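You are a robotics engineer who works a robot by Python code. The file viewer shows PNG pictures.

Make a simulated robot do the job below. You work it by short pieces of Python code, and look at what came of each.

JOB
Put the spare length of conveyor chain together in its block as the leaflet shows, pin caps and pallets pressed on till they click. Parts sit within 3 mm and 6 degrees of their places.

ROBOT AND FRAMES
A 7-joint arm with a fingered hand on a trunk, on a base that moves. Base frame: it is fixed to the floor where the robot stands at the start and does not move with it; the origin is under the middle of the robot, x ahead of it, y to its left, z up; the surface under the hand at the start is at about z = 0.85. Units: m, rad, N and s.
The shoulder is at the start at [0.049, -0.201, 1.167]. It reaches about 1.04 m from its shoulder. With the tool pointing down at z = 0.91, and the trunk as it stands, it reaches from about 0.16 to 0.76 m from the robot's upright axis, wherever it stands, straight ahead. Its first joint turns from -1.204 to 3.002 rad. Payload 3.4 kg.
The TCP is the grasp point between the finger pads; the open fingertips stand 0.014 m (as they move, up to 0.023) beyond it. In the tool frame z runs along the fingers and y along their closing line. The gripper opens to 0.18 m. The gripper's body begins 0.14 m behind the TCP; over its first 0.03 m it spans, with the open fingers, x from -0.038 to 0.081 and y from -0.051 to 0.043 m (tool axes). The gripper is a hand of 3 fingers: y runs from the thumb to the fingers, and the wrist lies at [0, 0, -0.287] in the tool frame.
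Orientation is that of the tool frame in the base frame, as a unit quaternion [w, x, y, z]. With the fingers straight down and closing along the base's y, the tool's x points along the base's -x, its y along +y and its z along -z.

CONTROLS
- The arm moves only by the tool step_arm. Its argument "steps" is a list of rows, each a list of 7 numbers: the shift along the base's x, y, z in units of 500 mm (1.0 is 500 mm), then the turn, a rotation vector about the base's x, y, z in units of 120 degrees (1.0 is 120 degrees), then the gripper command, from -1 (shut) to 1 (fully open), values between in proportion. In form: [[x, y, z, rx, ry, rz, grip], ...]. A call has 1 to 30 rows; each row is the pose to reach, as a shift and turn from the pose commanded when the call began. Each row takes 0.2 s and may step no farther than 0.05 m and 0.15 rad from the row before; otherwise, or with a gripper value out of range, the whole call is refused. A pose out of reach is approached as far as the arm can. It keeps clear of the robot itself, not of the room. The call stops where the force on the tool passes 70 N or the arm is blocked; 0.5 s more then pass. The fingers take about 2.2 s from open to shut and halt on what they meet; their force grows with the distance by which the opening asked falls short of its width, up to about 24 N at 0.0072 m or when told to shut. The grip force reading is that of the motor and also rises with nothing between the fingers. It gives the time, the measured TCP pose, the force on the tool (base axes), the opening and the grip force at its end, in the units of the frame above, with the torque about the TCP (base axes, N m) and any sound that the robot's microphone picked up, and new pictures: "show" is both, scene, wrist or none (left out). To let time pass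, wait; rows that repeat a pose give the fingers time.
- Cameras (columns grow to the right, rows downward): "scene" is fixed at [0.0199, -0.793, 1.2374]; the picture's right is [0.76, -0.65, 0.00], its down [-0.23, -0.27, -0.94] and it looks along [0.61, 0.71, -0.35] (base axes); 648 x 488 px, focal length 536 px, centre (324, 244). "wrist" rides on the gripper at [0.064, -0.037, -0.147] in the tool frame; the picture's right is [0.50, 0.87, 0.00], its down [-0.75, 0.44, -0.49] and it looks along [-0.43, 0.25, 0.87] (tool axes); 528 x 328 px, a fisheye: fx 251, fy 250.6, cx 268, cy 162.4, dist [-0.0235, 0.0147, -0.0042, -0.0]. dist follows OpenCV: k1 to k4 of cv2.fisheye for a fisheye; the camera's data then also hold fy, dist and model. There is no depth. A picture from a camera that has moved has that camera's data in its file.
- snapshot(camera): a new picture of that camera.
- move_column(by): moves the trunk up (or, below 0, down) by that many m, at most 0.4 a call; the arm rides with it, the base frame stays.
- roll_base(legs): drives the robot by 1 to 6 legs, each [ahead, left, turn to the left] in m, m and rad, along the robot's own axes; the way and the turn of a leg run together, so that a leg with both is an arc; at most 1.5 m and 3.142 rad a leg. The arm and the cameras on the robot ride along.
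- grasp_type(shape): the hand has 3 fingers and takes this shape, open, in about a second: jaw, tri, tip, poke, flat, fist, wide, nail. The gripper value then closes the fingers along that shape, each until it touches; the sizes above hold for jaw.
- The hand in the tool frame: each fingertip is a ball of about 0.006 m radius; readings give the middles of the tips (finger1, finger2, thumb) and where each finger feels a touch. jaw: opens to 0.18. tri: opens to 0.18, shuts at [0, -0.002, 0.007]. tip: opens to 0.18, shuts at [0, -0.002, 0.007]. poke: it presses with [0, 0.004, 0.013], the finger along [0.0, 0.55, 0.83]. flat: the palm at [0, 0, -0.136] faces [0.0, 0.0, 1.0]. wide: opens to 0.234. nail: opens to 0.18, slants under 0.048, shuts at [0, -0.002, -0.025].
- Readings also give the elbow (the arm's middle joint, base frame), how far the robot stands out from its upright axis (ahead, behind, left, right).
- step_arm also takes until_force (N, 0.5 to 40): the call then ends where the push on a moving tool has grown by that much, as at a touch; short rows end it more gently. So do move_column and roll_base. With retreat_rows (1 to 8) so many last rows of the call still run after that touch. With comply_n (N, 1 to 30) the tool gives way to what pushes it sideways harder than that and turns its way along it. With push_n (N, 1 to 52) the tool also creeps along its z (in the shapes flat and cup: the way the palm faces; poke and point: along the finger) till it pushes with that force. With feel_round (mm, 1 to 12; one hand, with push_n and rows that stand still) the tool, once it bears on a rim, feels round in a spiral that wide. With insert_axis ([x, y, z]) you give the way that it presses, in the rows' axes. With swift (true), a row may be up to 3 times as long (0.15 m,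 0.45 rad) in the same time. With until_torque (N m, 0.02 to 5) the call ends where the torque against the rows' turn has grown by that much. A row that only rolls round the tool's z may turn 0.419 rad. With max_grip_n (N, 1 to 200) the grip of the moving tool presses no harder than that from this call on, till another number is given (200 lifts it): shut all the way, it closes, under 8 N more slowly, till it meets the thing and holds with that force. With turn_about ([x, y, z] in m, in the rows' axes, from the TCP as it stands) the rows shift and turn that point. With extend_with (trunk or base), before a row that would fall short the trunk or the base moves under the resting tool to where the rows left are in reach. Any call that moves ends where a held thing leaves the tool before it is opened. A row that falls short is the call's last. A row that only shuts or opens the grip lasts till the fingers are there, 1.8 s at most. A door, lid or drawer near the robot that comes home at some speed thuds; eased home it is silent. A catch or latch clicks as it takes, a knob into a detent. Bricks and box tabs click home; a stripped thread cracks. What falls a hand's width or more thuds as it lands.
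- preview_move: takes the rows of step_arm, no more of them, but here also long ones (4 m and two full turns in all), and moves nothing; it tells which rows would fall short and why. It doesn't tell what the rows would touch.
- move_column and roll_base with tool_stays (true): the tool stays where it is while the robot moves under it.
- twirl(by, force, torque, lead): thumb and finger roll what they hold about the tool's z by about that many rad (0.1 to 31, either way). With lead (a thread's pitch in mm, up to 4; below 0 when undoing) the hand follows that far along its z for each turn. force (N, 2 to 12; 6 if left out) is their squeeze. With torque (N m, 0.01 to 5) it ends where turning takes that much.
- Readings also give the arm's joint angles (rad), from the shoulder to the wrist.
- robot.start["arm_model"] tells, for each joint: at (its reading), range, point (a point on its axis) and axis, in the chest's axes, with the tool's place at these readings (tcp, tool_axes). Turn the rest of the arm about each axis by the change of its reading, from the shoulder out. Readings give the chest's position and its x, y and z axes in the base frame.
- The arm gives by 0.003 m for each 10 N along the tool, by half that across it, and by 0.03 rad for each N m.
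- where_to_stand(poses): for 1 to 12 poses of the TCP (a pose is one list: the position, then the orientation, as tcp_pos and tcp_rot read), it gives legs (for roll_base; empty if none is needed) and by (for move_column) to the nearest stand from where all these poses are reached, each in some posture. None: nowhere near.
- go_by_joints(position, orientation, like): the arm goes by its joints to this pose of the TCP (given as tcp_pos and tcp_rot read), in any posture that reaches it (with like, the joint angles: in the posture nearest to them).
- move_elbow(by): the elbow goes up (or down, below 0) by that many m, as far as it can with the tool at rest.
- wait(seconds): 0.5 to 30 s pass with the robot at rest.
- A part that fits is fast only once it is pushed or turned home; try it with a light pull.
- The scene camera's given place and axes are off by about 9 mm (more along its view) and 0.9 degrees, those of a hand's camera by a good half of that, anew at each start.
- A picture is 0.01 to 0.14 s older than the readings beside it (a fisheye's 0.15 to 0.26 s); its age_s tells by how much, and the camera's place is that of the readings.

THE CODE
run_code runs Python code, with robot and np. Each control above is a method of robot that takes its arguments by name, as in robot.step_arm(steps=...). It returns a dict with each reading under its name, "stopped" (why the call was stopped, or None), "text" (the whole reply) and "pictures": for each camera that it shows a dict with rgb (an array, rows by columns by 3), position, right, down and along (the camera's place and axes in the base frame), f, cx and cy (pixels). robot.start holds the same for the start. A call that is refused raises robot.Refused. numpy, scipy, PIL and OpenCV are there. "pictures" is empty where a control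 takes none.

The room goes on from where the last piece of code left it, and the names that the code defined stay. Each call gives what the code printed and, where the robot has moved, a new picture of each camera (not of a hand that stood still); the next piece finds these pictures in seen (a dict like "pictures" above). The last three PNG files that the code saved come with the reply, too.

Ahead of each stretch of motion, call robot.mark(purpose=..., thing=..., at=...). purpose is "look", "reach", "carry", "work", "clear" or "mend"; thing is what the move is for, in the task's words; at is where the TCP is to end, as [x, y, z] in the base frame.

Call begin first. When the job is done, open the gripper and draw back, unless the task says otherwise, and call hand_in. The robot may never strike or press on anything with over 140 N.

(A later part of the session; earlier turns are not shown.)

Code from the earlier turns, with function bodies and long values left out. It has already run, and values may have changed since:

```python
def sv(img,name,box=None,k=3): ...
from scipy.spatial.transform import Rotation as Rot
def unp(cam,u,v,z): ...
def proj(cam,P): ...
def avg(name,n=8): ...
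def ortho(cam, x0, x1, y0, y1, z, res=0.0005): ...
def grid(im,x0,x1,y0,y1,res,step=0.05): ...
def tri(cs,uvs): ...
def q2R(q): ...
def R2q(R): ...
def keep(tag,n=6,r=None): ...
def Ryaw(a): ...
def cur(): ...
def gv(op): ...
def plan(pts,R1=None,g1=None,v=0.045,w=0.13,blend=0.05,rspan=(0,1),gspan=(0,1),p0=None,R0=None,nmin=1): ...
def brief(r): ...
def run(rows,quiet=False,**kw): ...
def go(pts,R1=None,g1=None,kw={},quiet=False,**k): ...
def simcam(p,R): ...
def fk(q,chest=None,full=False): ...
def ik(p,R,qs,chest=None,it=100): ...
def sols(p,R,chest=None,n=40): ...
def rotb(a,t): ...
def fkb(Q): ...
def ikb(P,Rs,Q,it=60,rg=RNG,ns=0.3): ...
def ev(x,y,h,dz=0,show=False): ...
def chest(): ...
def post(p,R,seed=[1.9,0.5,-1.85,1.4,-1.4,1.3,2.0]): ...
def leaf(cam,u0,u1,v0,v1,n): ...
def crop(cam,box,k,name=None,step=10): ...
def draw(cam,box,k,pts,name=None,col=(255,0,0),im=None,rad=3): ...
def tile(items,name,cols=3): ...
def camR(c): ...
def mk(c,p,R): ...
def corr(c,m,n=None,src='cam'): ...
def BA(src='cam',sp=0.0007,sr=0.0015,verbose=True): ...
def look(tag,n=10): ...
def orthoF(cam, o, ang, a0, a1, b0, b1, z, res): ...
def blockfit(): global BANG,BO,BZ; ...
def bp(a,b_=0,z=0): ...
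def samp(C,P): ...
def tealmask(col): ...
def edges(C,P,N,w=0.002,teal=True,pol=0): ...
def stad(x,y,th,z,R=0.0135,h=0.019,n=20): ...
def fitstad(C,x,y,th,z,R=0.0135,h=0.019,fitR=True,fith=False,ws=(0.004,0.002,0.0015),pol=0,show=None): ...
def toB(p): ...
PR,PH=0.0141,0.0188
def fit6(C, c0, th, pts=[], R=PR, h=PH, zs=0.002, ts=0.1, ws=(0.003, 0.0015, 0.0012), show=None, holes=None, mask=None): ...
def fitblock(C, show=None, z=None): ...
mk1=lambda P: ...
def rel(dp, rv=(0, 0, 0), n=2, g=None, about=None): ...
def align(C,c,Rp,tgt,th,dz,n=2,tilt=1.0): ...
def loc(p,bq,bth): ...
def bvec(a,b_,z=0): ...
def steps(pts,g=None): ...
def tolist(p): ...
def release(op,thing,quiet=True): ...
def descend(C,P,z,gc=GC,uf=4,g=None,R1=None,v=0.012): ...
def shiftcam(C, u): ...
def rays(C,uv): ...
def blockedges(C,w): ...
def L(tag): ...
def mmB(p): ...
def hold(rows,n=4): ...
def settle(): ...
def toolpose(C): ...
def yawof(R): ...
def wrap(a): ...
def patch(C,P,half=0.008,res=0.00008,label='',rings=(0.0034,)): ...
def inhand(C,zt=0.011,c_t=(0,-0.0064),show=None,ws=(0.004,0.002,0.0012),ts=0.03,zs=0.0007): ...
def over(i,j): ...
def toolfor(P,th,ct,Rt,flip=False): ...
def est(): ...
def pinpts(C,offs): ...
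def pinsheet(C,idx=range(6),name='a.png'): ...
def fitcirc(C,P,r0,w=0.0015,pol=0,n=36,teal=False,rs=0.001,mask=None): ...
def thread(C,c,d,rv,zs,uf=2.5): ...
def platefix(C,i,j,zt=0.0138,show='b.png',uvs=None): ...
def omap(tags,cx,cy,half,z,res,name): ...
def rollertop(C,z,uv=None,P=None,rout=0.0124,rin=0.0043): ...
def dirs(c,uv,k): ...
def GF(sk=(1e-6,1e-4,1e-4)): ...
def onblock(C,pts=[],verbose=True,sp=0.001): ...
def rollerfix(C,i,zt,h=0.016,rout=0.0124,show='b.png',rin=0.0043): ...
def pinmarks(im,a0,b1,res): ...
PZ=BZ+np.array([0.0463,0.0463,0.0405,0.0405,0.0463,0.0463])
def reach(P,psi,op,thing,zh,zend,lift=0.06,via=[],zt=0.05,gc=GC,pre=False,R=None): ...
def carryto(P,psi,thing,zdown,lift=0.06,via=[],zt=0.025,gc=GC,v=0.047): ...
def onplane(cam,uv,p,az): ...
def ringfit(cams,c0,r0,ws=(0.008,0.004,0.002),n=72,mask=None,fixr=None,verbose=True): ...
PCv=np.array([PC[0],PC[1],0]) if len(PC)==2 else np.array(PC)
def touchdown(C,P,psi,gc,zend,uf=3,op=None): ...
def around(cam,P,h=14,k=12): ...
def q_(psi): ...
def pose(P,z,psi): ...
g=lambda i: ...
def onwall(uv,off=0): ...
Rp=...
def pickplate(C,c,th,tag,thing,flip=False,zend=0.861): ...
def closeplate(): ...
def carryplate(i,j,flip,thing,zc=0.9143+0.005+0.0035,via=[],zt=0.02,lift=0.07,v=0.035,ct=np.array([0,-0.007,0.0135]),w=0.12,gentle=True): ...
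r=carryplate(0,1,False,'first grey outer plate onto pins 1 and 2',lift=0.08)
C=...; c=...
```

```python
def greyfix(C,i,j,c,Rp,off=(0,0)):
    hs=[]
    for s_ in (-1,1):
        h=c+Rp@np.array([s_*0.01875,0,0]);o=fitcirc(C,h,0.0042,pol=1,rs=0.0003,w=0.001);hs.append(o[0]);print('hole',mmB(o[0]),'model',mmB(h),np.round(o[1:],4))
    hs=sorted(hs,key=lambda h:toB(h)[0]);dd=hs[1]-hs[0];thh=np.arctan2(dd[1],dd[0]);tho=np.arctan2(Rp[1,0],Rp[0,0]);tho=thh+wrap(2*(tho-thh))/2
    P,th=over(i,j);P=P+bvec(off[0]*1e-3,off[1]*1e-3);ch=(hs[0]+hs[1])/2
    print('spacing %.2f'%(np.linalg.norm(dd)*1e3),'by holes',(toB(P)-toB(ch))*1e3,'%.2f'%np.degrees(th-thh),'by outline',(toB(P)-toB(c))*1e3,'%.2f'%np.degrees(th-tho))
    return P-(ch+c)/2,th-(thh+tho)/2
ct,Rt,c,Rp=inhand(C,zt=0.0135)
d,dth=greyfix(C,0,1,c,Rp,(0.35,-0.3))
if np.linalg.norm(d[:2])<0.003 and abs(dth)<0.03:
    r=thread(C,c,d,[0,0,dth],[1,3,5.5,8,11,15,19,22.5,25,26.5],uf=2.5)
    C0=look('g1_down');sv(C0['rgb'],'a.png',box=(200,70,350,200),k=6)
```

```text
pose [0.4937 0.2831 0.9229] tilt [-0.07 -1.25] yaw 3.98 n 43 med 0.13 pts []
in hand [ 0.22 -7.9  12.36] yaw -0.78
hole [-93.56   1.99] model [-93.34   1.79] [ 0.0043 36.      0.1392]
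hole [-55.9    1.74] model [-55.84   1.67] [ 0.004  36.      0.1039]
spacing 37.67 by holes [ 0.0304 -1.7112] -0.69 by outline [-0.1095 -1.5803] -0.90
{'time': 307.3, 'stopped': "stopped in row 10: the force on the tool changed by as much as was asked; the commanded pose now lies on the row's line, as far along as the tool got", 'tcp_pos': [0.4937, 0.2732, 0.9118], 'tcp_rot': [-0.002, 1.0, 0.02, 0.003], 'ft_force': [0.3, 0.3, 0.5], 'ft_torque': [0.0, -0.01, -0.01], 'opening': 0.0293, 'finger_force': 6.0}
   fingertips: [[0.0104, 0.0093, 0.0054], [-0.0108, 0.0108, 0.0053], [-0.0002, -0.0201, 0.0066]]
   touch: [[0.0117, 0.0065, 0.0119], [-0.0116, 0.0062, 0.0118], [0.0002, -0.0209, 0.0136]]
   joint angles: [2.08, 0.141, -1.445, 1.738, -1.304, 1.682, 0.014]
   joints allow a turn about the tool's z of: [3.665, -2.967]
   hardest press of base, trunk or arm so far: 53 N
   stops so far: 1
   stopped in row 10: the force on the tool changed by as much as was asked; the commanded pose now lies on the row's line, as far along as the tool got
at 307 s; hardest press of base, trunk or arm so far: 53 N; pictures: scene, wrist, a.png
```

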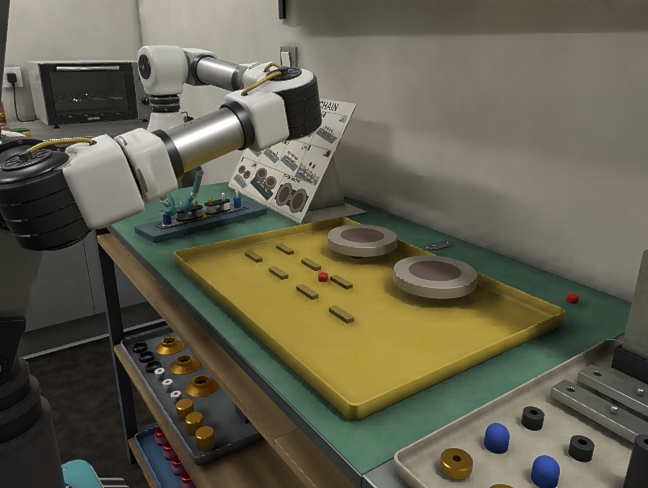

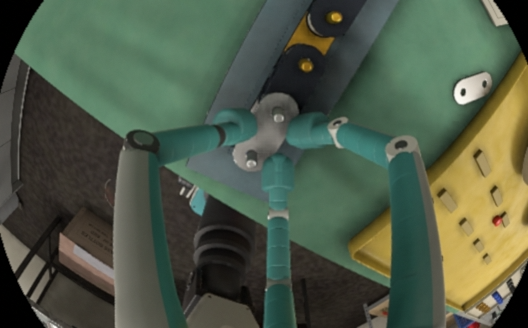

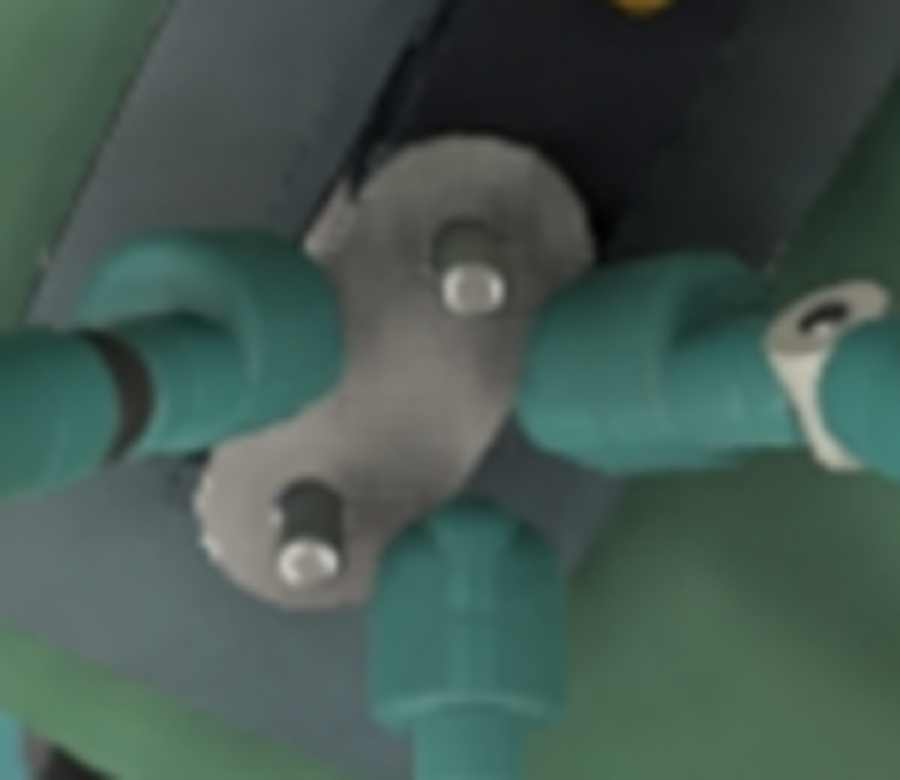

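```python
for t in ['k4_pre','k4_dropped2','g1_lift','g1_hover','S2_hover']:
    try:
        cg,Rg_=fit6(L(t),np.array([0.653,0.1116,0.8525]),np.radians(-34),[],R=PR,h=0.01875,zs=0.0003,ts=0.003,ws=(0.004,0.003,0.0015))
    except Exception as e: print(t,e)
omap(['k4_dropped2','g1_pre','k4_pre'],0.64,0.125,0.07,0.874,0.00025,'a.png')
omap(['k4_dropped2','g1_pre','k4_pre'],0.64,0.125,0.07,0.851,0.00025,'b.png')
for t in ['k4_dropped2','g1_pre','k4_pre']: print(t,L(t)['position'])
```

```text
pose [0.6495 0.1147 0.8521] tilt [-0.05 -0.17] yaw -34.82 n 69 med 0.15 pts []
pose [0.6521 0.1138 0.8528] tilt [-0.02 -0.03] yaw -34.55 n 76 med 0.13 pts []
g1_lift list index out of range
pose [0.6538 0.1112 0.8533] tilt [-0.44 -0.13] yaw -34.75 n 66 med 0.11 pts []
pose [0.6533 0.1138 0.8525] tilt [-0.  0.] yaw -25.54 n 6 med 0.05 pts []
k4_dropped2 [0.6123 0.1255 1.1011]
g1_pre [0.6171 0.1518 1.041 ]
k4_pre [ 0.6779 -0.002   1.0464]
at 307 s; hardest press of base, trunk or arm so far: 53 N; pictures: a.png, b.png
```

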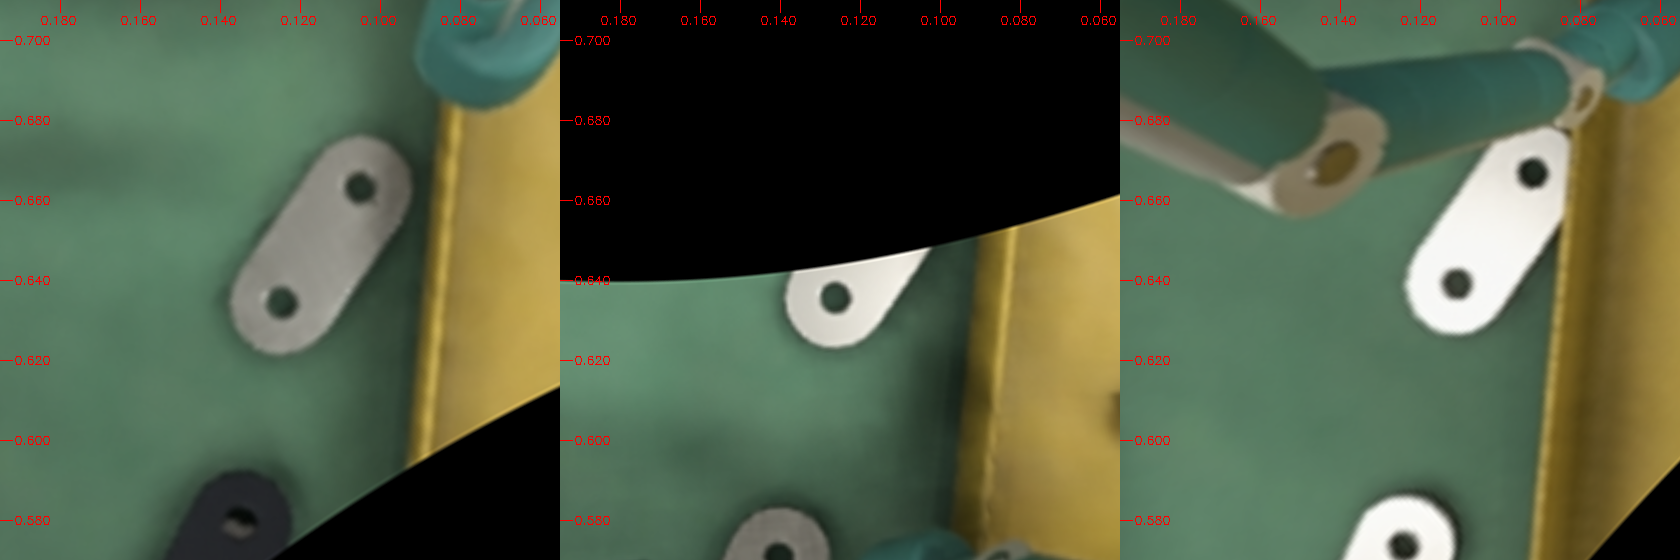

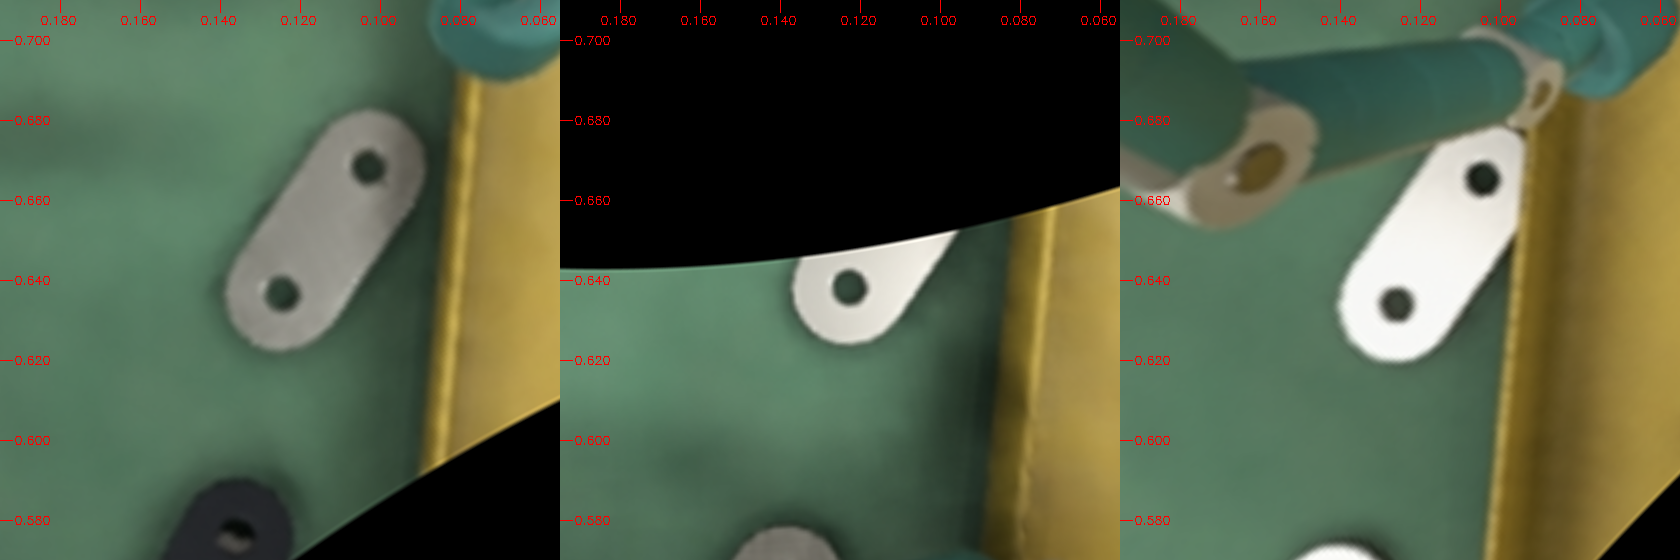

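```python
r=release(0.044,'first grey outer plate')
cg=np.array([0.6525,0.1132,0.8525]);th=np.radians(-34.6)
def pusher_target(c,th,s=-0.00175,lat=0.0195):
    return c+s*np.array([np.cos(th),np.sin(th),0])+lat*np.array([np.sin(th),-np.cos(th),0])
f1=np.array([0.0433,0.025,0])
r=reach(pusher_target(cg,th),np.radians(170),0.088,'second grey outer plate',0.892,0.866,lift=0.05,zt=0.055,gc=f1)
if isinstance(r,dict):
    C=look('g2_pre');sv(C['rgb'],'a.png',k=2.5);p,R=toolpose(C)
    c,Rp=fit6(C,cg,th,[],R=PR,h=0.01875,zs=0.0003,ts=0.003,ws=(0.004,0.003,0.0015),show='b.png')
    tips=p+np.array(r['fingertips'])@R.T;print(tips,pusher_target(c,np.arctan2(Rp[1,0],Rp[0,0])))
    omap([C],0.63,0.125,0.07,0.874,0.0002,'c.png')
```

```text
8 every row is in reach
{'time': 310.8, 'stopped': None, 'tcp_pos': [0.6017, 0.132, 0.8921], 'tcp_rot': [0.002, 0.996, -0.087, 0.0], 'ft_force': [-0.1, -0.8, -0.2], 'ft_torque': [0.0, 0.01, 0.03], 'opening': 0.087, 'finger_force': 0.1}
   mean force: [0.2, -0.14, -0.24]
   fingertips: [[0.0428, 0.0248, 0.0068], [-0.043, 0.0248, 0.0076], [0.0001, -0.0492, 0.0068]]
   joint angles: [2.061, 0.499, -1.539, 1.717, -1.347, 1.688, -0.164]
   joints allow a turn about the tool's z of: [3.665, -2.793]
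   hardest press of base, trunk or arm so far: 53 N
   stops so far: 1
pose [0.6519 0.1123 0.8532] tilt [-0.   -0.03] yaw -34.52 n 76 med 0.08 pts []
[[0.6394 0.0992 0.8863]
 [0.5549 0.1141 0.8857]
 [0.6102 0.1795 0.8859]] [0.6394 0.0972 0.8532]
at 311 s; hardest press of base, trunk or arm so far: 53 N; pictures: scene, wrist, a.png, b.png, c.png
```

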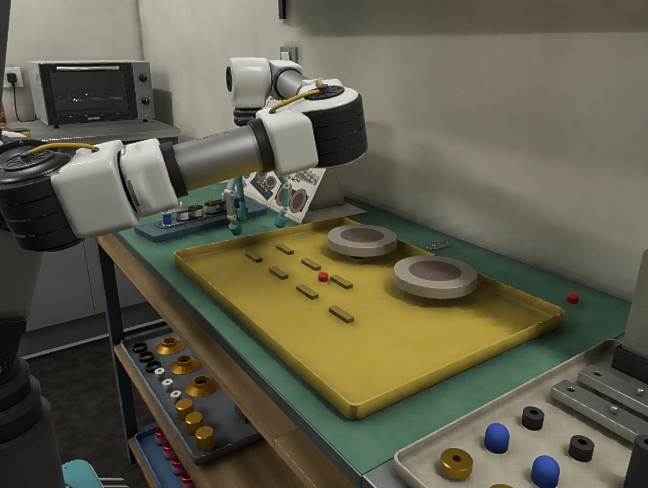

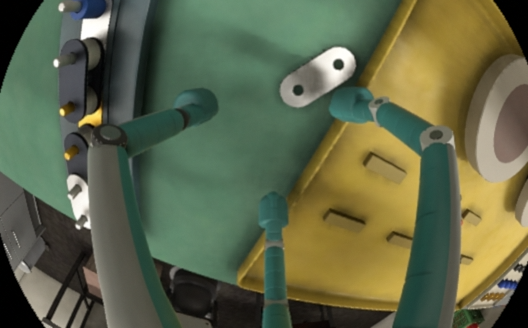

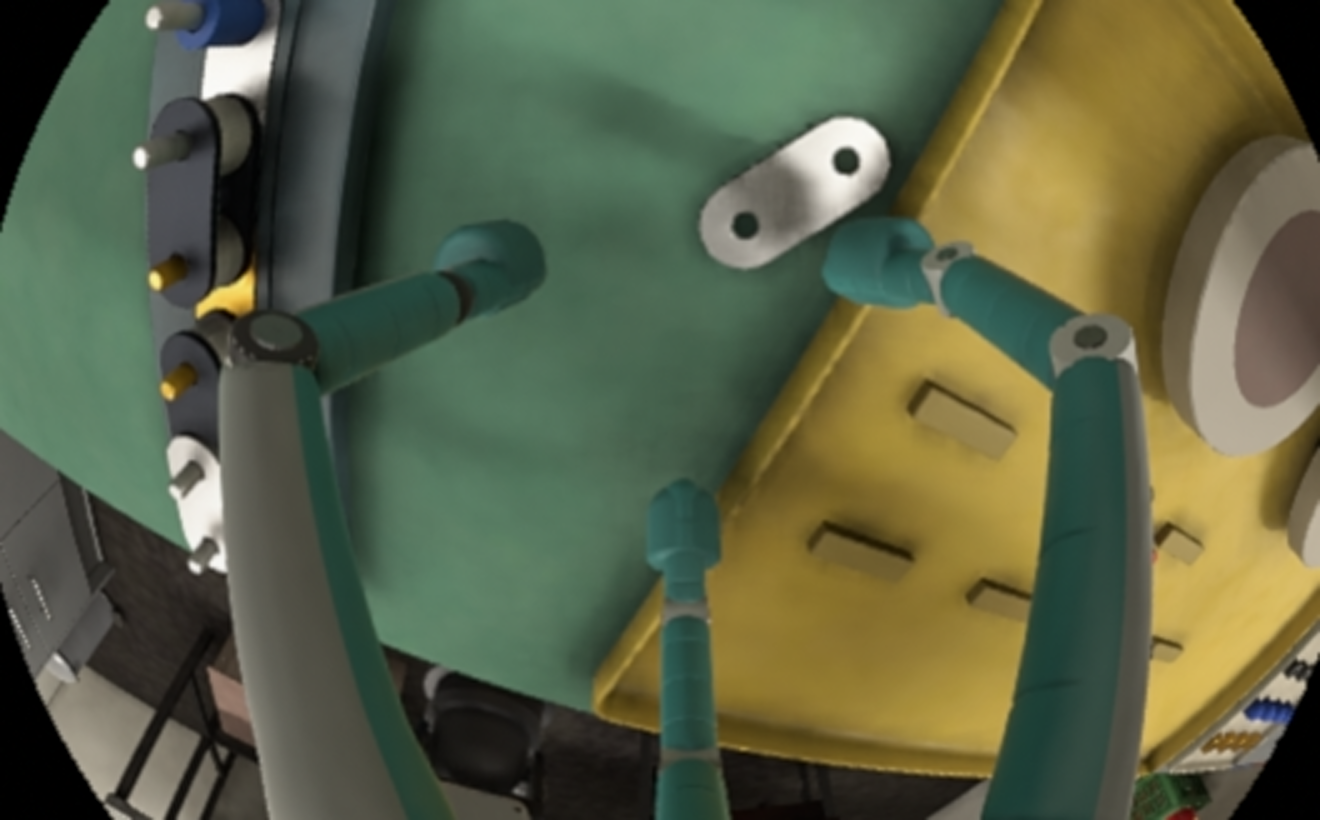

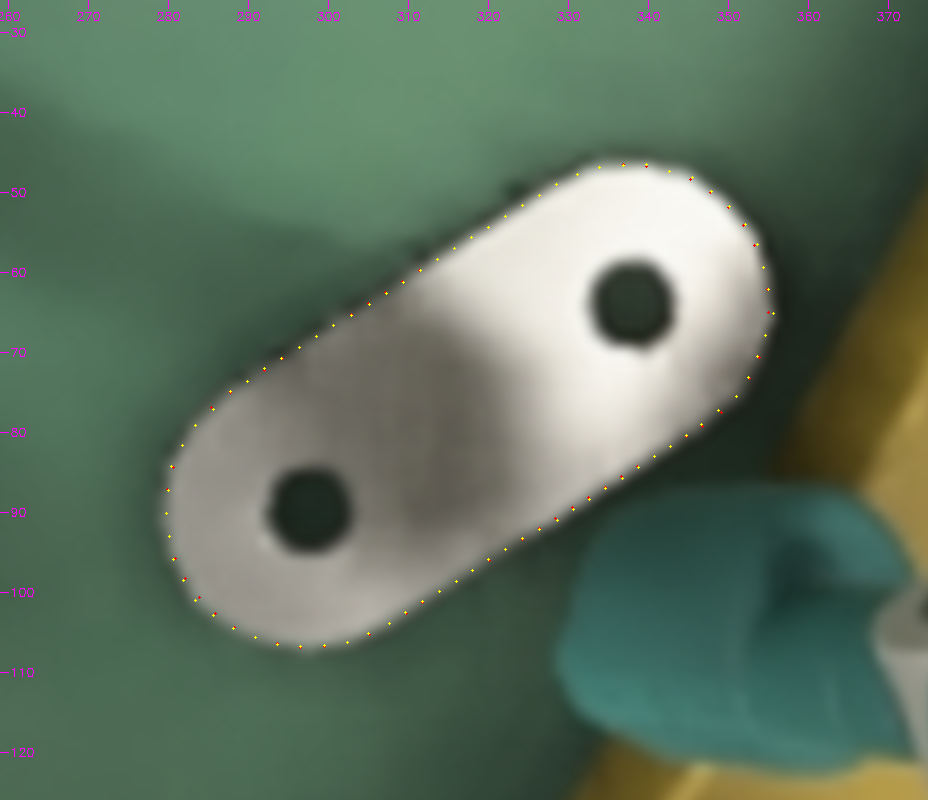

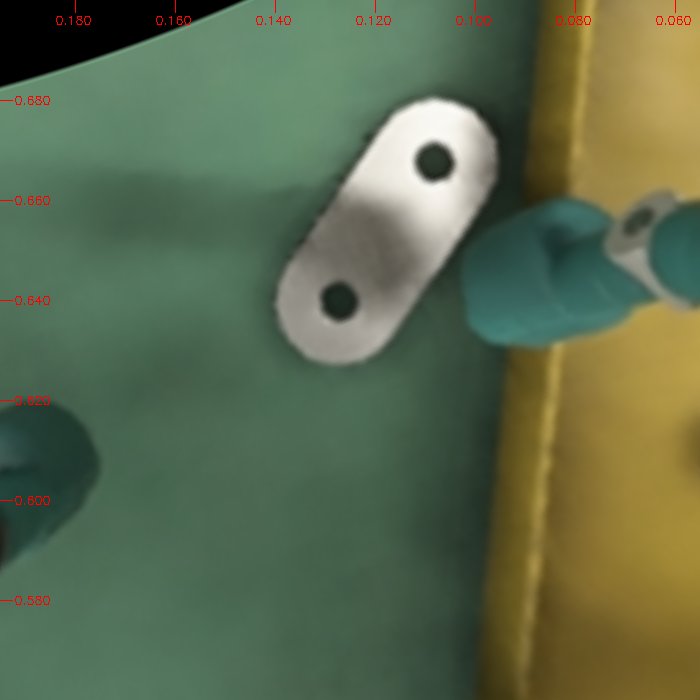

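```python
robot.mark(purpose='work',thing='nudge the second grey outer plate off the tray wall',at=[0.625,0.153,0.866])
dz=0.866-(p[2]+r['tcp_pos'][2])/2;u=np.array([np.cos(np.radians(44)),np.sin(np.radians(44)),0]);d0=np.array([0,-0.0024,0])
pts=[d0*min(1,k/2)+[0,0,dz*k/6] for k in range(1,7)]+[d0+[0,0,dz]]+[d0+[0,0,dz]+u*0.034*k/8 for k in range(1,9)]
r=run(hold(steps(pts),2),until_force=3)
C=look('g2_pushed');sv(C['rgb'],'a.png',k=2.5)
omap([C],0.66,0.125,0.07,0.8525,0.0002,'c.png')
```

```text
{'time': 314.4, 'stopped': None, 'tcp_pos': [0.6258, 0.1518, 0.8648], 'tcp_rot': [0.002, 0.996, -0.087, 0.0], 'ft_force': [-1.3, -0.7, -0.8], 'ft_torque': [-0.03, -0.03, 0.0], 'opening': 0.0874, 'finger_force': 0.1}
   mean force: [0.09, -0.06, 0.4]
   fingertips: [[0.0448, 0.0256, 0.0073], [-0.043, 0.0248, 0.0076], [0.0001, -0.0492, 0.0068]]
   touch: [[0.0437, 0.021, 0.0115], -, -]
   joint angles: [2.019, 0.435, -1.559, 1.627, -1.396, 1.658, -0.199]
   joints allow a turn about the tool's z of: [3.316, -2.793]
   hardest press of base, trunk or arm so far: 53 N
   stops so far: 1
at 314 s; hardest press of base, trunk or arm so far: 53 N; pictures: scene, wrist, a.png, c.png
```

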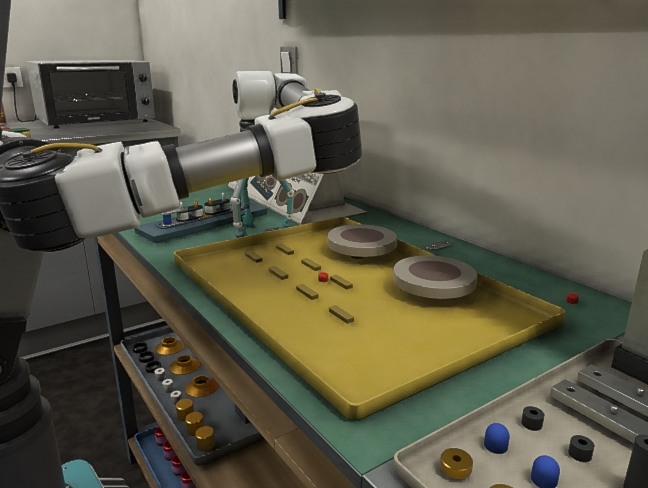

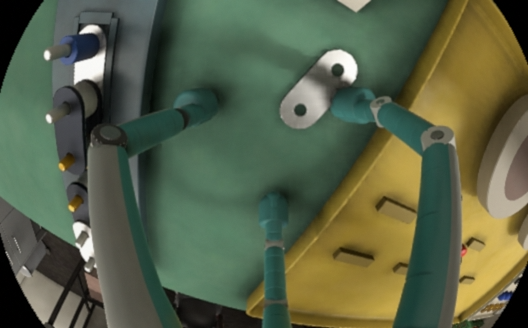

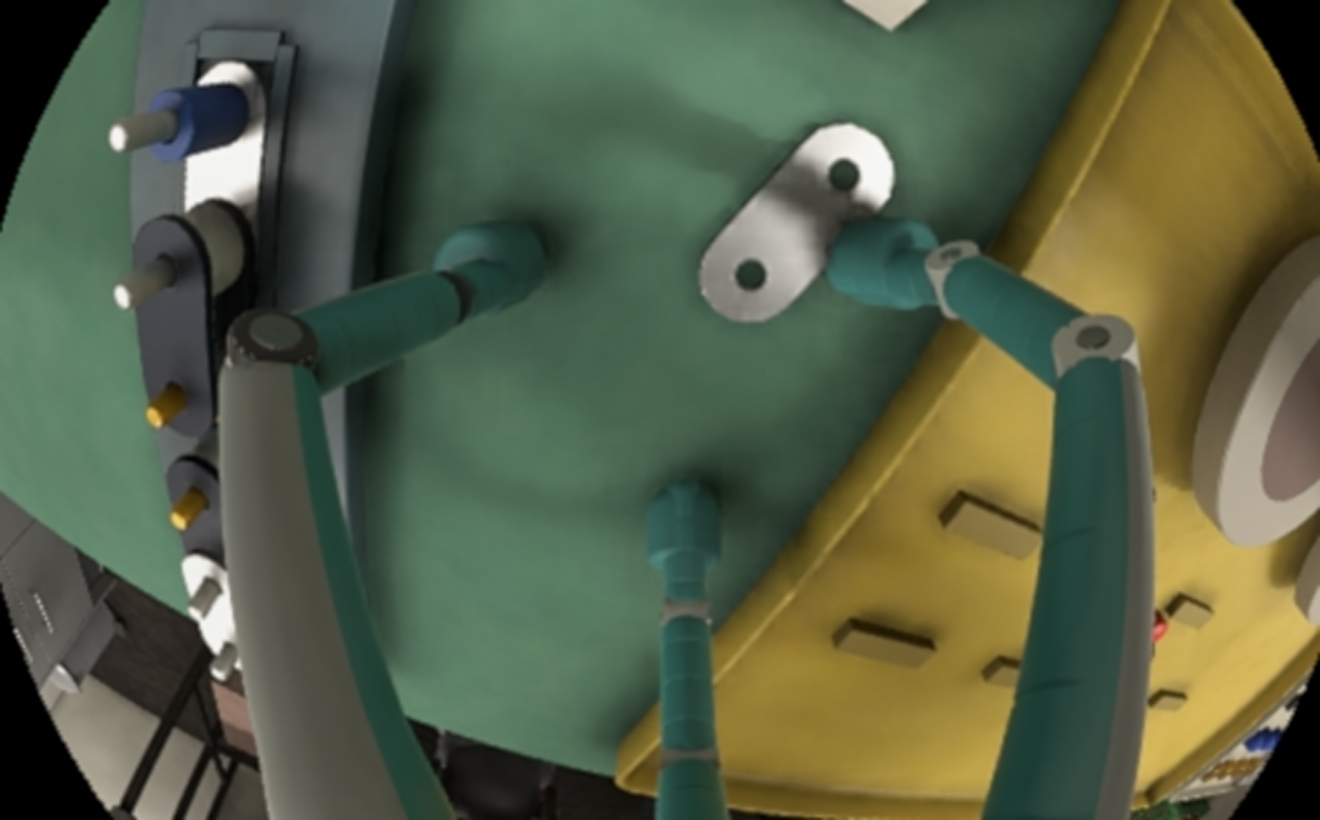

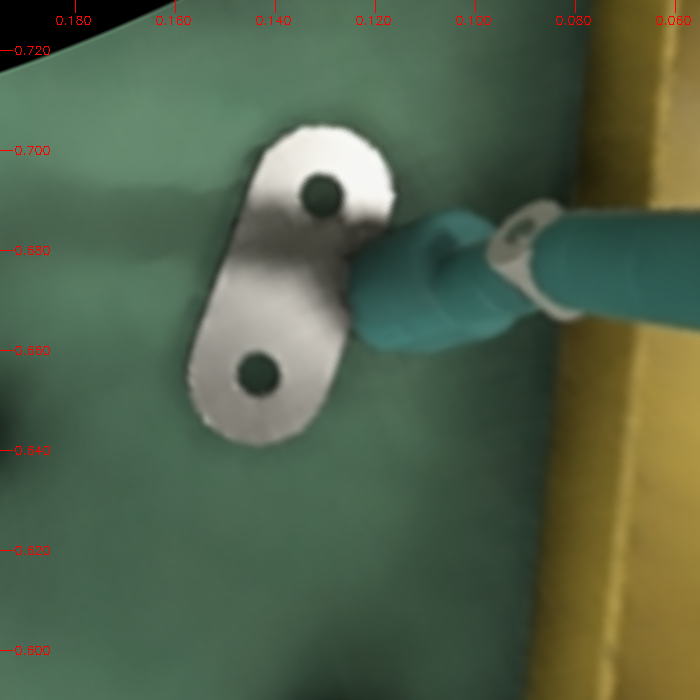

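```python
c,Rp=fit6(C,np.array([0.673,0.137,0.8525]),np.radians(-19.7),[],R=PR,h=0.01875,zs=0.0003,ts=0.003,ws=(0.003,0.002,0.0015))
th=np.arctan2(Rp[1,0],Rp[0,0]);Rg=Ryaw(np.pi+th);tg=np.r_[c[:2],0.878]-Rg@PCv
robot.mark(purpose='reach',thing='second grey outer plate',at=tolist([tg[0],tg[1],0.865]))
p0,R0=est()
rows=plan([p0+[-0.001,-0.001,0.018],tg+[0,0,0.005],tg],Rg,gv(0.047),rspan=(0.2,1),gspan=(0.15,0.7),blend=0.012,p0=p0,R0=R0,v=0.018,w=0.1)
r=run(hold(rows,4))
C=look('g2_pre2')
c,Rp=fit6(C,c,th,[],R=PR,h=0.01875,zs=0.0003,ts=0.003,ws=(0.003,0.002,0.0015),show='b.png')
```

```text
pose [0.673  0.1371 0.8526] tilt [ 0.03 -0.01] yaw -19.81 n 65 med 0.10 pts []
{'time': 316.3, 'stopped': None, 'tcp_pos': [0.669, 0.1309, 0.8781], 'tcp_rot': [-0.003, 0.985, -0.172, 0.001], 'ft_force': [-0.3, 0.1, 0.6], 'ft_torque': [0.0, -0.01, -0.01], 'opening': 0.0477, 'finger_force': 0.1}
   mean force: [0.16, 0.19, -0.14]
   fingertips: [[0.0258, 0.0152, 0.0072], [-0.0251, 0.0139, 0.0074], [-0.0005, -0.0301, 0.0069]]
   joint angles: [2.04, 0.454, -1.581, 1.508, -1.388, 1.663, -0.166]
   joints allow a turn about the tool's z of: [3.142, -2.793]
   hardest press of base, trunk or arm so far: 53 N
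   stops so far: 1
pose [0.6711 0.1362 0.8541] tilt [0.03 0.11] yaw -19.40 n 73 med 0.08 pts []
at 316 s; hardest press of base, trunk or arm so far: 53 N; pictures: scene, wrist, b.png
```

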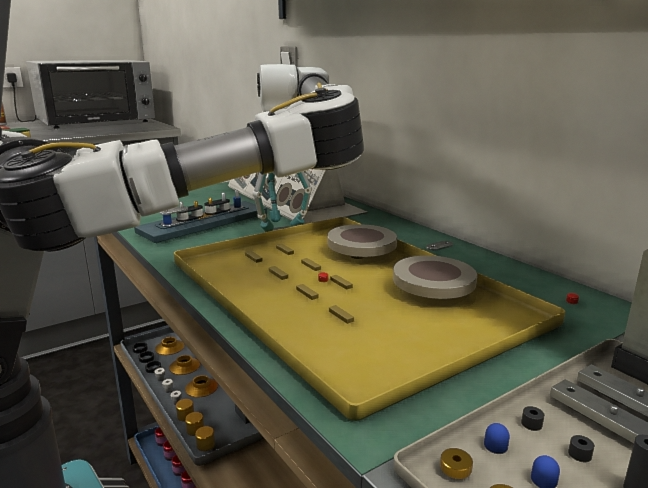

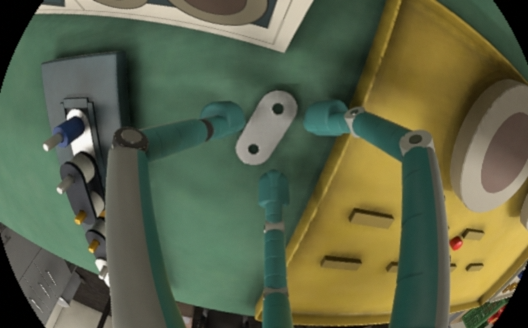

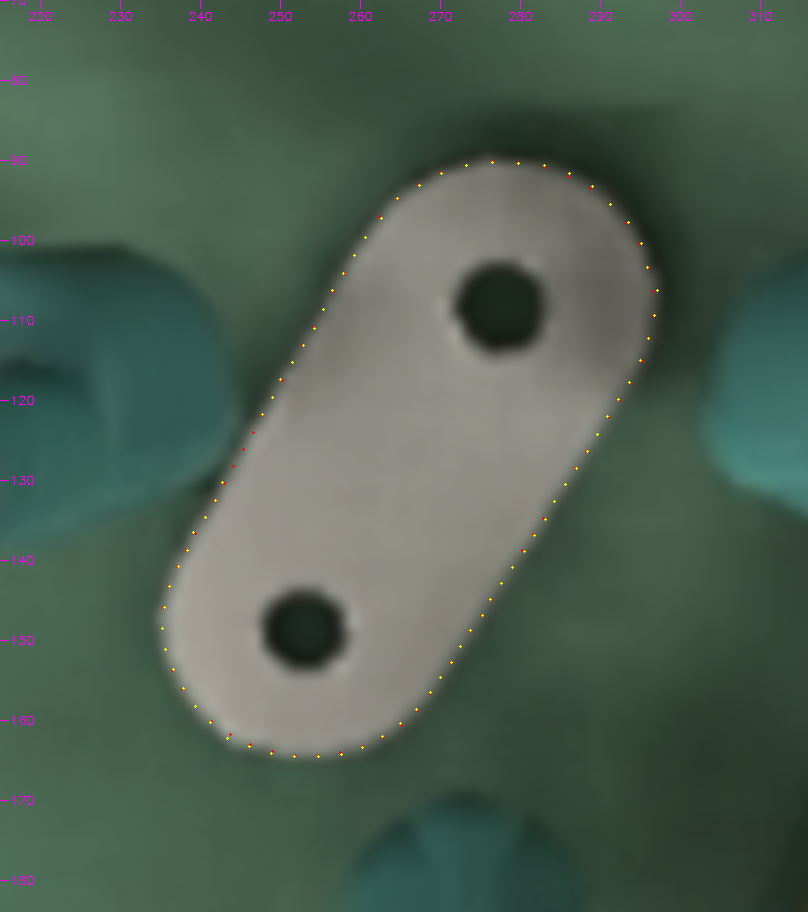

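```python
def pickplate(C,c,th,flip=False,zend=0.861):
    r=touchdown(C,c,(0 if flip else np.pi)+th,PCv,zend,uf=2.5)
    if not(r['stopped'] and r['tcp_pos'][2]<zend+0.006): print('unexpected');return False
    r=closeplate();tp=np.array(r['fingertips'])
    ok=0.026<r['opening']<0.0325 and abs(tp[0,0])<0.0155 and abs(tp[1,0])<0.0155 and tp[2,1]>-0.022
    print('in the nails' if ok else 'NOT in the nails');return ok
if pickplate(C,c,np.arctan2(Rp[1,0],Rp[0,0])):
    r=carryplate(2,3,False,'second grey outer plate onto pins 3 and 4',zc=PZ[2]+0.005+0.0035,lift=0.085,zt=0.03)
    if isinstance(r,dict) and not r['stopped']:
        C0=look('g2_hover');C=onblock(C0);pinsheet(C);ct,Rt,c,Rp=inhand(C,zt=0.013,show='b.png');d,dth=greyfix(C,2,3,c,Rp)
```

```text
lateral mm [-1.07  0.31  0.  ] turn [-0.14  0.08  0.35] z 0.8800650362264878
{'time': 317.8, 'stopped': "stopped in row 4: the force on the tool changed by as much as was asked; the commanded pose now lies on the row's line, as far along as the tool got", 'tcp_pos': [0.6687, 0.1293, 0.8648], 'tcp_rot': [-0.001, 0.985, -0.171, 0.0], 'ft_force': [0.1, 1.2, 1.8], 'ft_torque': [0.01, 0.05, -0.01], 'opening': 0.0477, 'finger_force': 0.1}
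   fingertips: [[0.0258, 0.0152, 0.0072], [-0.0262, 0.0137, 0.0064], [-0.0005, -0.0301, 0.0069]]
   touch: [[0.0247, 0.015, 0.0141], [-0.0246, 0.0159, 0.0144], -]
   joint angles: [2.021, 0.459, -1.587, 1.52, -1.403, 1.649, -0.162]
   joints allow a turn about the tool's z of: [3.142, -2.793]
   hardest press of base, trunk or arm so far: 53 N
   stops so far: 1
   stopped in row 4: the force on the tool changed by as much as was asked; the commanded pose now lies on the row's line, as far along as the tool got
{'time': 320.7, 'stopped': None, 'tcp_pos': [0.6683, 0.1313, 0.8657], 'tcp_rot': [-0.002, 0.985, -0.171, 0.0], 'ft_force': [-0.5, -0.2, 4.4], 'ft_torque': [0.07, 0.03, -0.04], 'opening': 0.0273, 'finger_force': 5.9}
   mean force: [-0.63, -0.21, 2.97]
   fingertips: [[0.019, 0.0108, 0.0077], [-0.006, 0.0056, 0.0093], [-0.0011, -0.0268, 0.0073]]
   touch: [-, [-0.0062, 0.0015, 0.0119], [0.0007, -0.0259, 0.0113]]
   joint angles: [2.023, 0.459, -1.585, 1.52, -1.401, 1.649, -0.162]
   joints allow a turn about the tool's z of: [3.142, -2.793]
   hardest press of base, trunk or arm so far: 53 N
   stops so far: 1
NOT in the nails
at 321 s; hardest press of base, trunk or arm so far: 53 N; pictures: scene, wrist
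```

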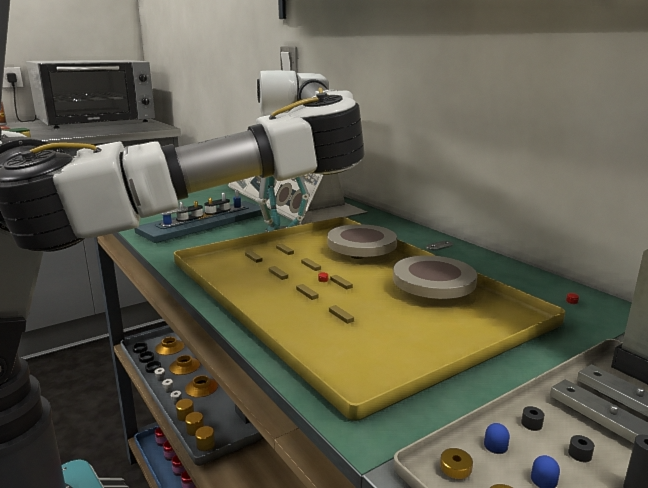

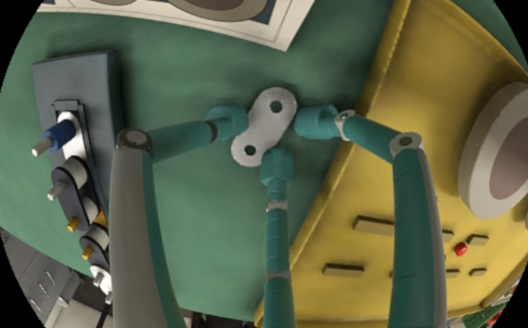

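```python
C=look('g2_bad');ct,Rt,c,Rp=inhand(C,zt=0.0115,c_t=(0,-0.0115),show='b.png',ts=0.005)
robot.mark(purpose='mend',thing='second grey outer plate',at=tolist(cur()[0]))
p,R=toolpose(C);th=np.arctan2(Rp[1,0],Rp[0,0]);R1=Ryaw(np.pi+th+ (0 if np.cos(th)>0 else np.pi))
d=c-R1@PCv-p;d[2]=0;rv=Rot.from_matrix(R1@R.T).as_rotvec();print(d*1e3,np.degrees(rv))
```

```text
pose [0.6741 0.1388 0.8548] tilt [-0.03 -0.19] yaw -19.30 n 53 med 0.08 pts []
in hand [  2.65 -10.75  13.08] yaw -0.37
[3.9266 3.0557 0.    ] [-0.2526 -0.0199  0.3691]
at 321 s; hardest press of base, trunk or arm so far: 53 N; pictures: b.png
```

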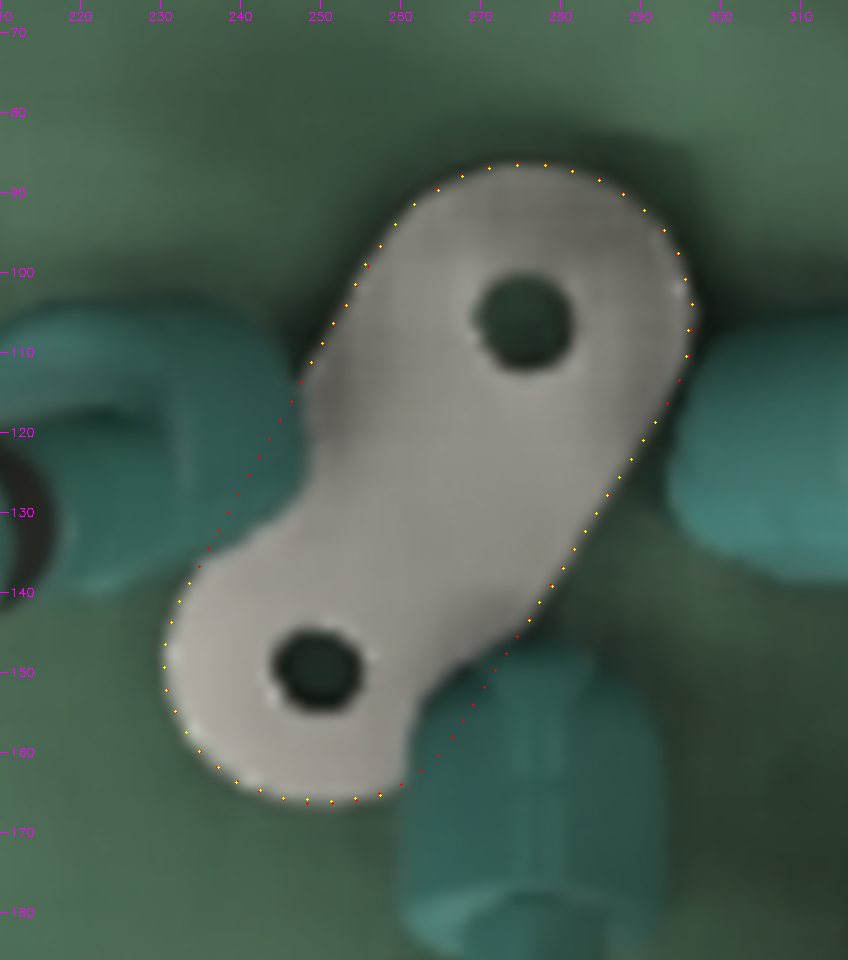

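```python
run([[0,0,0.0015/0.5,0,0,0,gv(0.047)]]*2,True)
r=run(hold(rel(d+[0,0,-0.001],rv,2),1),True)
C=look('g2_reopen');inhand(C,zt=0.012,ts=0.005);print(r['tcp_pos'],r['fingertips'],r.get('touch'))
r=run([[0,0,0,0,0,0,-1]]*5,push_n=1.5,max_grip_n=6)
C=look('g2_grip2');sv(C['rgb'],'a.png',box=(200,70,350,200),k=6)
```

```text
pose [0.6746 0.1399 0.8541] tilt [ 0.1  -0.03] yaw -21.14 n 75 med 0.10 pts []
in hand [ 0.47 -7.48 13.19] yaw 1.99
[0.6724, 0.1328, 0.866] [[0.0256, 0.0159, 0.0068], [-0.0259, 0.015, 0.007], [-0.0006, -0.0296, 0.0069]] None
{'time': 324.8, 'stopped': None, 'tcp_pos': [0.672, 0.133, 0.8665], 'tcp_rot': [0.002, 0.986, -0.166, 0.0], 'ft_force': [-0.8, 0.7, 2.3], 'ft_torque': [0.02, -0.01, -0.01], 'opening': 0.0251, 'finger_force': 5.6}
   mean force: [-0.33, 0.08, 1.96]
   fingertips: [[0.0088, 0.0063, 0.0042], [-0.011, 0.0111, 0.0063], [-0.0005, -0.0178, 0.0073]]
   touch: [-, [-0.0112, 0.0079, 0.013], [-0.0027, -0.0187, 0.0125]]
   joint angles: [2.023, 0.443, -1.585, 1.499, -1.403, 1.656, -0.178]
   joints allow a turn about the tool's z of: [3.142, -2.793]
   hardest press of base, trunk or arm so far: 53 N
   stops so far: 1
at 325 s; hardest press of base, trunk or arm so far: 53 N; pictures: scene, wrist, a.png
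```

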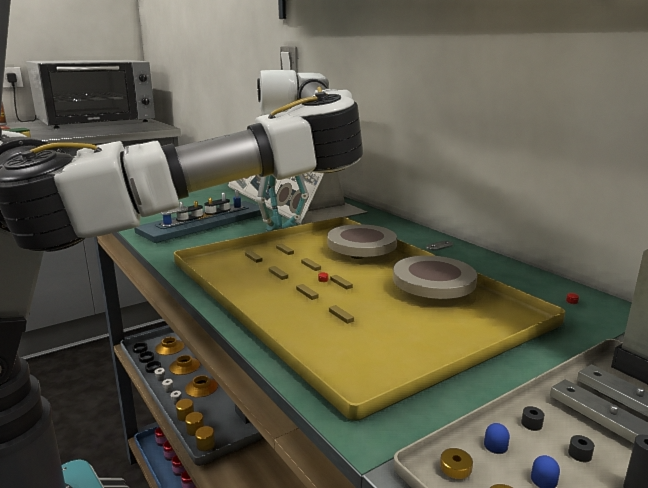

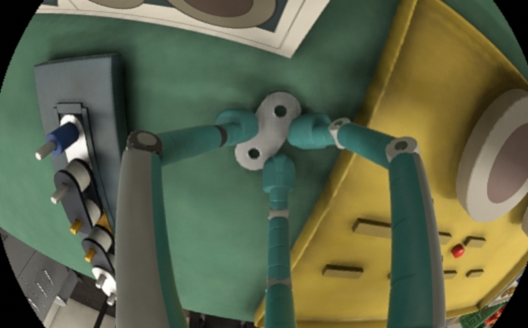

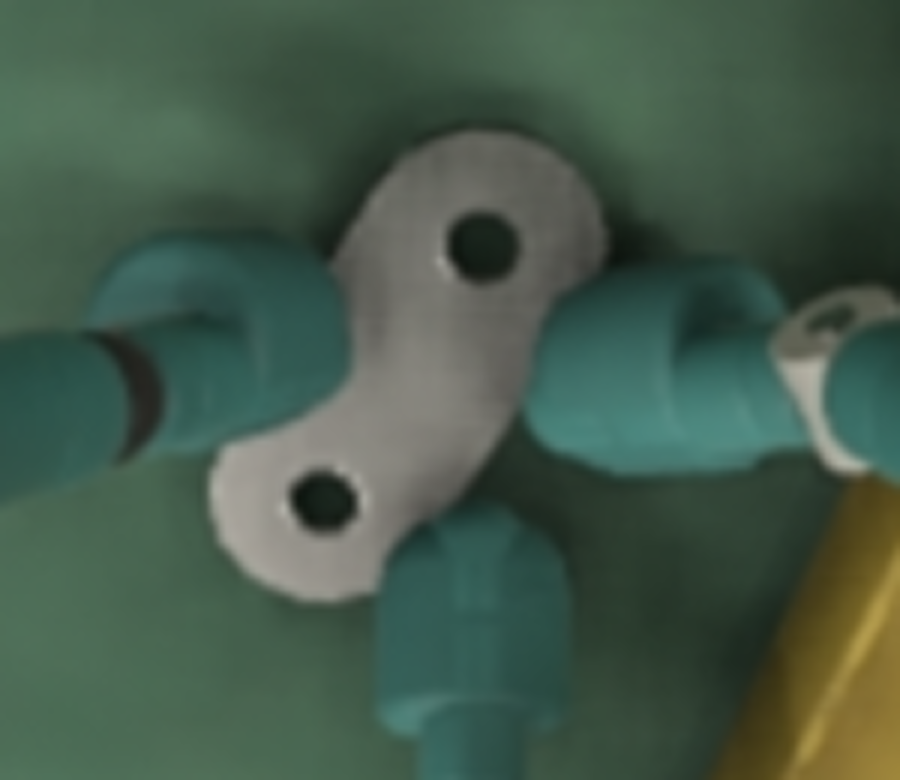

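```python
r=run(hold([[0,0,0.0015/0.5,0,0,0,gv(0.047)]]*2,1),True)
C=look('g2_reopen2');ct,Rt,c,Rp=inhand(C,zt=0.014,ts=0.005,zs=0.001);print(r['tcp_pos'],r['fingertips'])
th=np.arctan2(Rp[1,0],Rp[0,0]);th=th if np.cos(th)>0 else th+np.pi
p,R=toolpose(C);R1=Ryaw(np.pi+th);d=c-R1@PCv-p;d[2]=0;rv=Rot.from_matrix(R1@R.T).as_rotvec();print(d*1e3,np.degrees(rv))
r=run(rel(d+[0,0,-0.002],rv,1)+rel(d+[0,0,-0.004],rv,1)+rel(d+[0,0,-0.006],rv,1),until_force=2.5)
r=run(steps([[0,0,0]]*2),push_n=3)
r=run([[0,0,0,0,0,0,gv(0.024)]]*4,push_n=2.5,max_grip_n=6)
C=look('g2_grip3');sv(C['rgb'],'a.png',box=(200,70,350,200),k=6)
```

```text
pose [0.674  0.1369 0.8532] tilt [0.08 0.01] yaw -27.79 n 74 med 0.07 pts []
in hand [ 0.15 -4.79 14.48] yaw 8.69
[0.6707, 0.1336, 0.868] [[0.0262, 0.0156, 0.0085], [-0.0252, 0.0141, 0.0073], [-0.0006, -0.0297, 0.0086]]
[-1.3908 -1.4268  0.    ] [ 0.2343 -0.1101 -8.6864]
Traceback (most recent call last):
  File "code165", line 5, in <module>
    r=run(rel(d+[0,0,-0.002],rv,1)+rel(d+[0,0,-0.004],rv,1)+rel(d+[0,0,-0.006],rv,1),until_force=2.5)
  File "code6", line 48, in run
    r=robot.step_arm(steps=rows,**kw); ST['r']=r; ST['g']=rows[-1][6]
Refused: row 1 steps farther than a row can; nothing moved
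at 326 s; hardest press of base, trunk or arm so far: 53 N; pictures: scene, wrist
```

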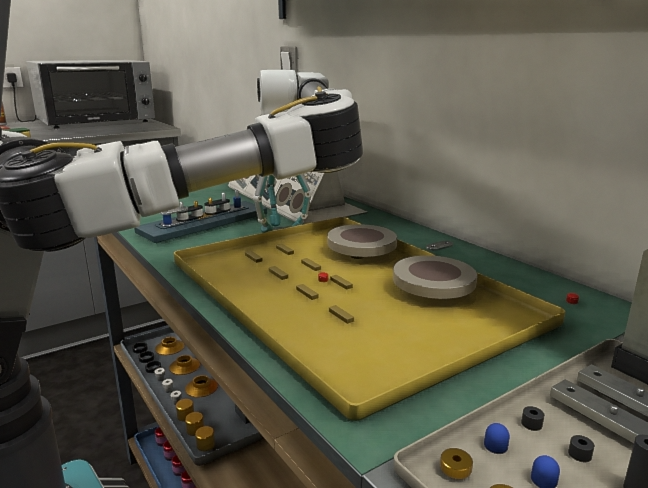

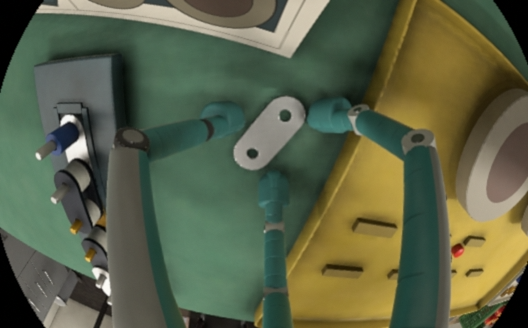

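```python
r=run(rel(d,rv,2)+rel(d+[0,0,-0.002],rv,1)+rel(d+[0,0,-0.004],rv,1)+rel(d+[0,0,-0.006],rv,1),until_force=2.5)
r=run(steps([[0,0,0]]*2),push_n=3)
r=run([[0,0,0,0,0,0,gv(0.024)]]*4,push_n=2.5,max_grip_n=6)
C=look('g2_grip3');sv(C['rgb'],'a.png',box=(200,70,350,200),k=6)
```

```text
{'time': 327.7, 'stopped': "stopped in row 5: the force on the tool changed by as much as was asked; the commanded pose now lies on the row's line, as far along as the tool got", 'tcp_pos': [0.6699, 0.1319, 0.8654], 'tcp_rot': [-0.001, 0.971, -0.239, 0.0], 'ft_force': [-0.9, -0.3, 0.9], 'ft_torque': [0.01, -0.05, 0.05], 'opening': 0.0453, 'finger_force': 0.0}
   fingertips: [[0.0265, 0.0152, 0.0083], [-0.0252, 0.0141, 0.0073], [-0.0006, -0.0297, 0.0086]]
   touch: [[0.025, 0.0153, 0.0154], -, -]
   joint angles: [2.023, 0.45, -1.588, 1.51, -1.401, 1.649, -0.026]
   joints allow a turn about the tool's z of: [3.316, -2.967]
   hardest press of base, trunk or arm so far: 53 N
   stops so far: 1
   stopped in row 5: the force on the tool changed by as much as was asked; the commanded pose now lies on the row's line, as far along as the tool got
{'time': 328.6, 'stopped': None, 'tcp_pos': [0.6697, 0.132, 0.8651], 'tcp_rot': [-0.002, 0.971, -0.239, -0.001], 'ft_force': [-0.8, 0.4, 3.8], 'ft_torque': [-0.04, 0.02, -0.04], 'opening': 0.0459, 'finger_force': 0.1}
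   mean force: [-0.13, 0.08, 1.78]
   fingertips: [[0.0259, 0.0144, 0.0066], [-0.0252, 0.0141, 0.0073], [-0.0006, -0.0297, 0.0086]]
   touch: [[0.0251, 0.0155, 0.0149], [-0.0255, 0.0158, 0.0153], -]
   joint angles: [2.021, 0.45, -1.588, 1.51, -1.401, 1.648, -0.026]
   joints allow a turn about the tool's z of: [3.316, -2.967]
   hardest press of base, trunk or arm so far: 53 N
   stops so far: 1
{'time': 329.8, 'stopped': None, 'tcp_pos': [0.6696, 0.1316, 0.8656], 'tcp_rot': [-0.003, 0.971, -0.24, 0.001], 'ft_force': [-0.2, -2.0, 4.1], 'ft_torque': [0.06, -0.03, -0.02], 'opening': 0.0307, 'finger_force': 6.3}
   mean force: [-0.36, -0.33, 3.3]
   fingertips: [[0.0127, 0.0107, 0.0054], [-0.0111, 0.0106, 0.0048], [0.0001, -0.02, 0.0066]]
   touch: [[0.0143, 0.0063, 0.012], [-0.0138, 0.0072, 0.0118], [0.0, -0.0204, 0.0123]]
   joint angles: [2.021, 0.454, -1.587, 1.511, -1.401, 1.646, -0.028]
   joints allow a turn about the tool's z of: [3.316, -2.967]
   hardest press of base, trunk or arm so far: 53 N
   stops so far: 1
at 330 s; hardest press of base, trunk or arm so far: 53 N; pictures: scene, wrist, a.png
```

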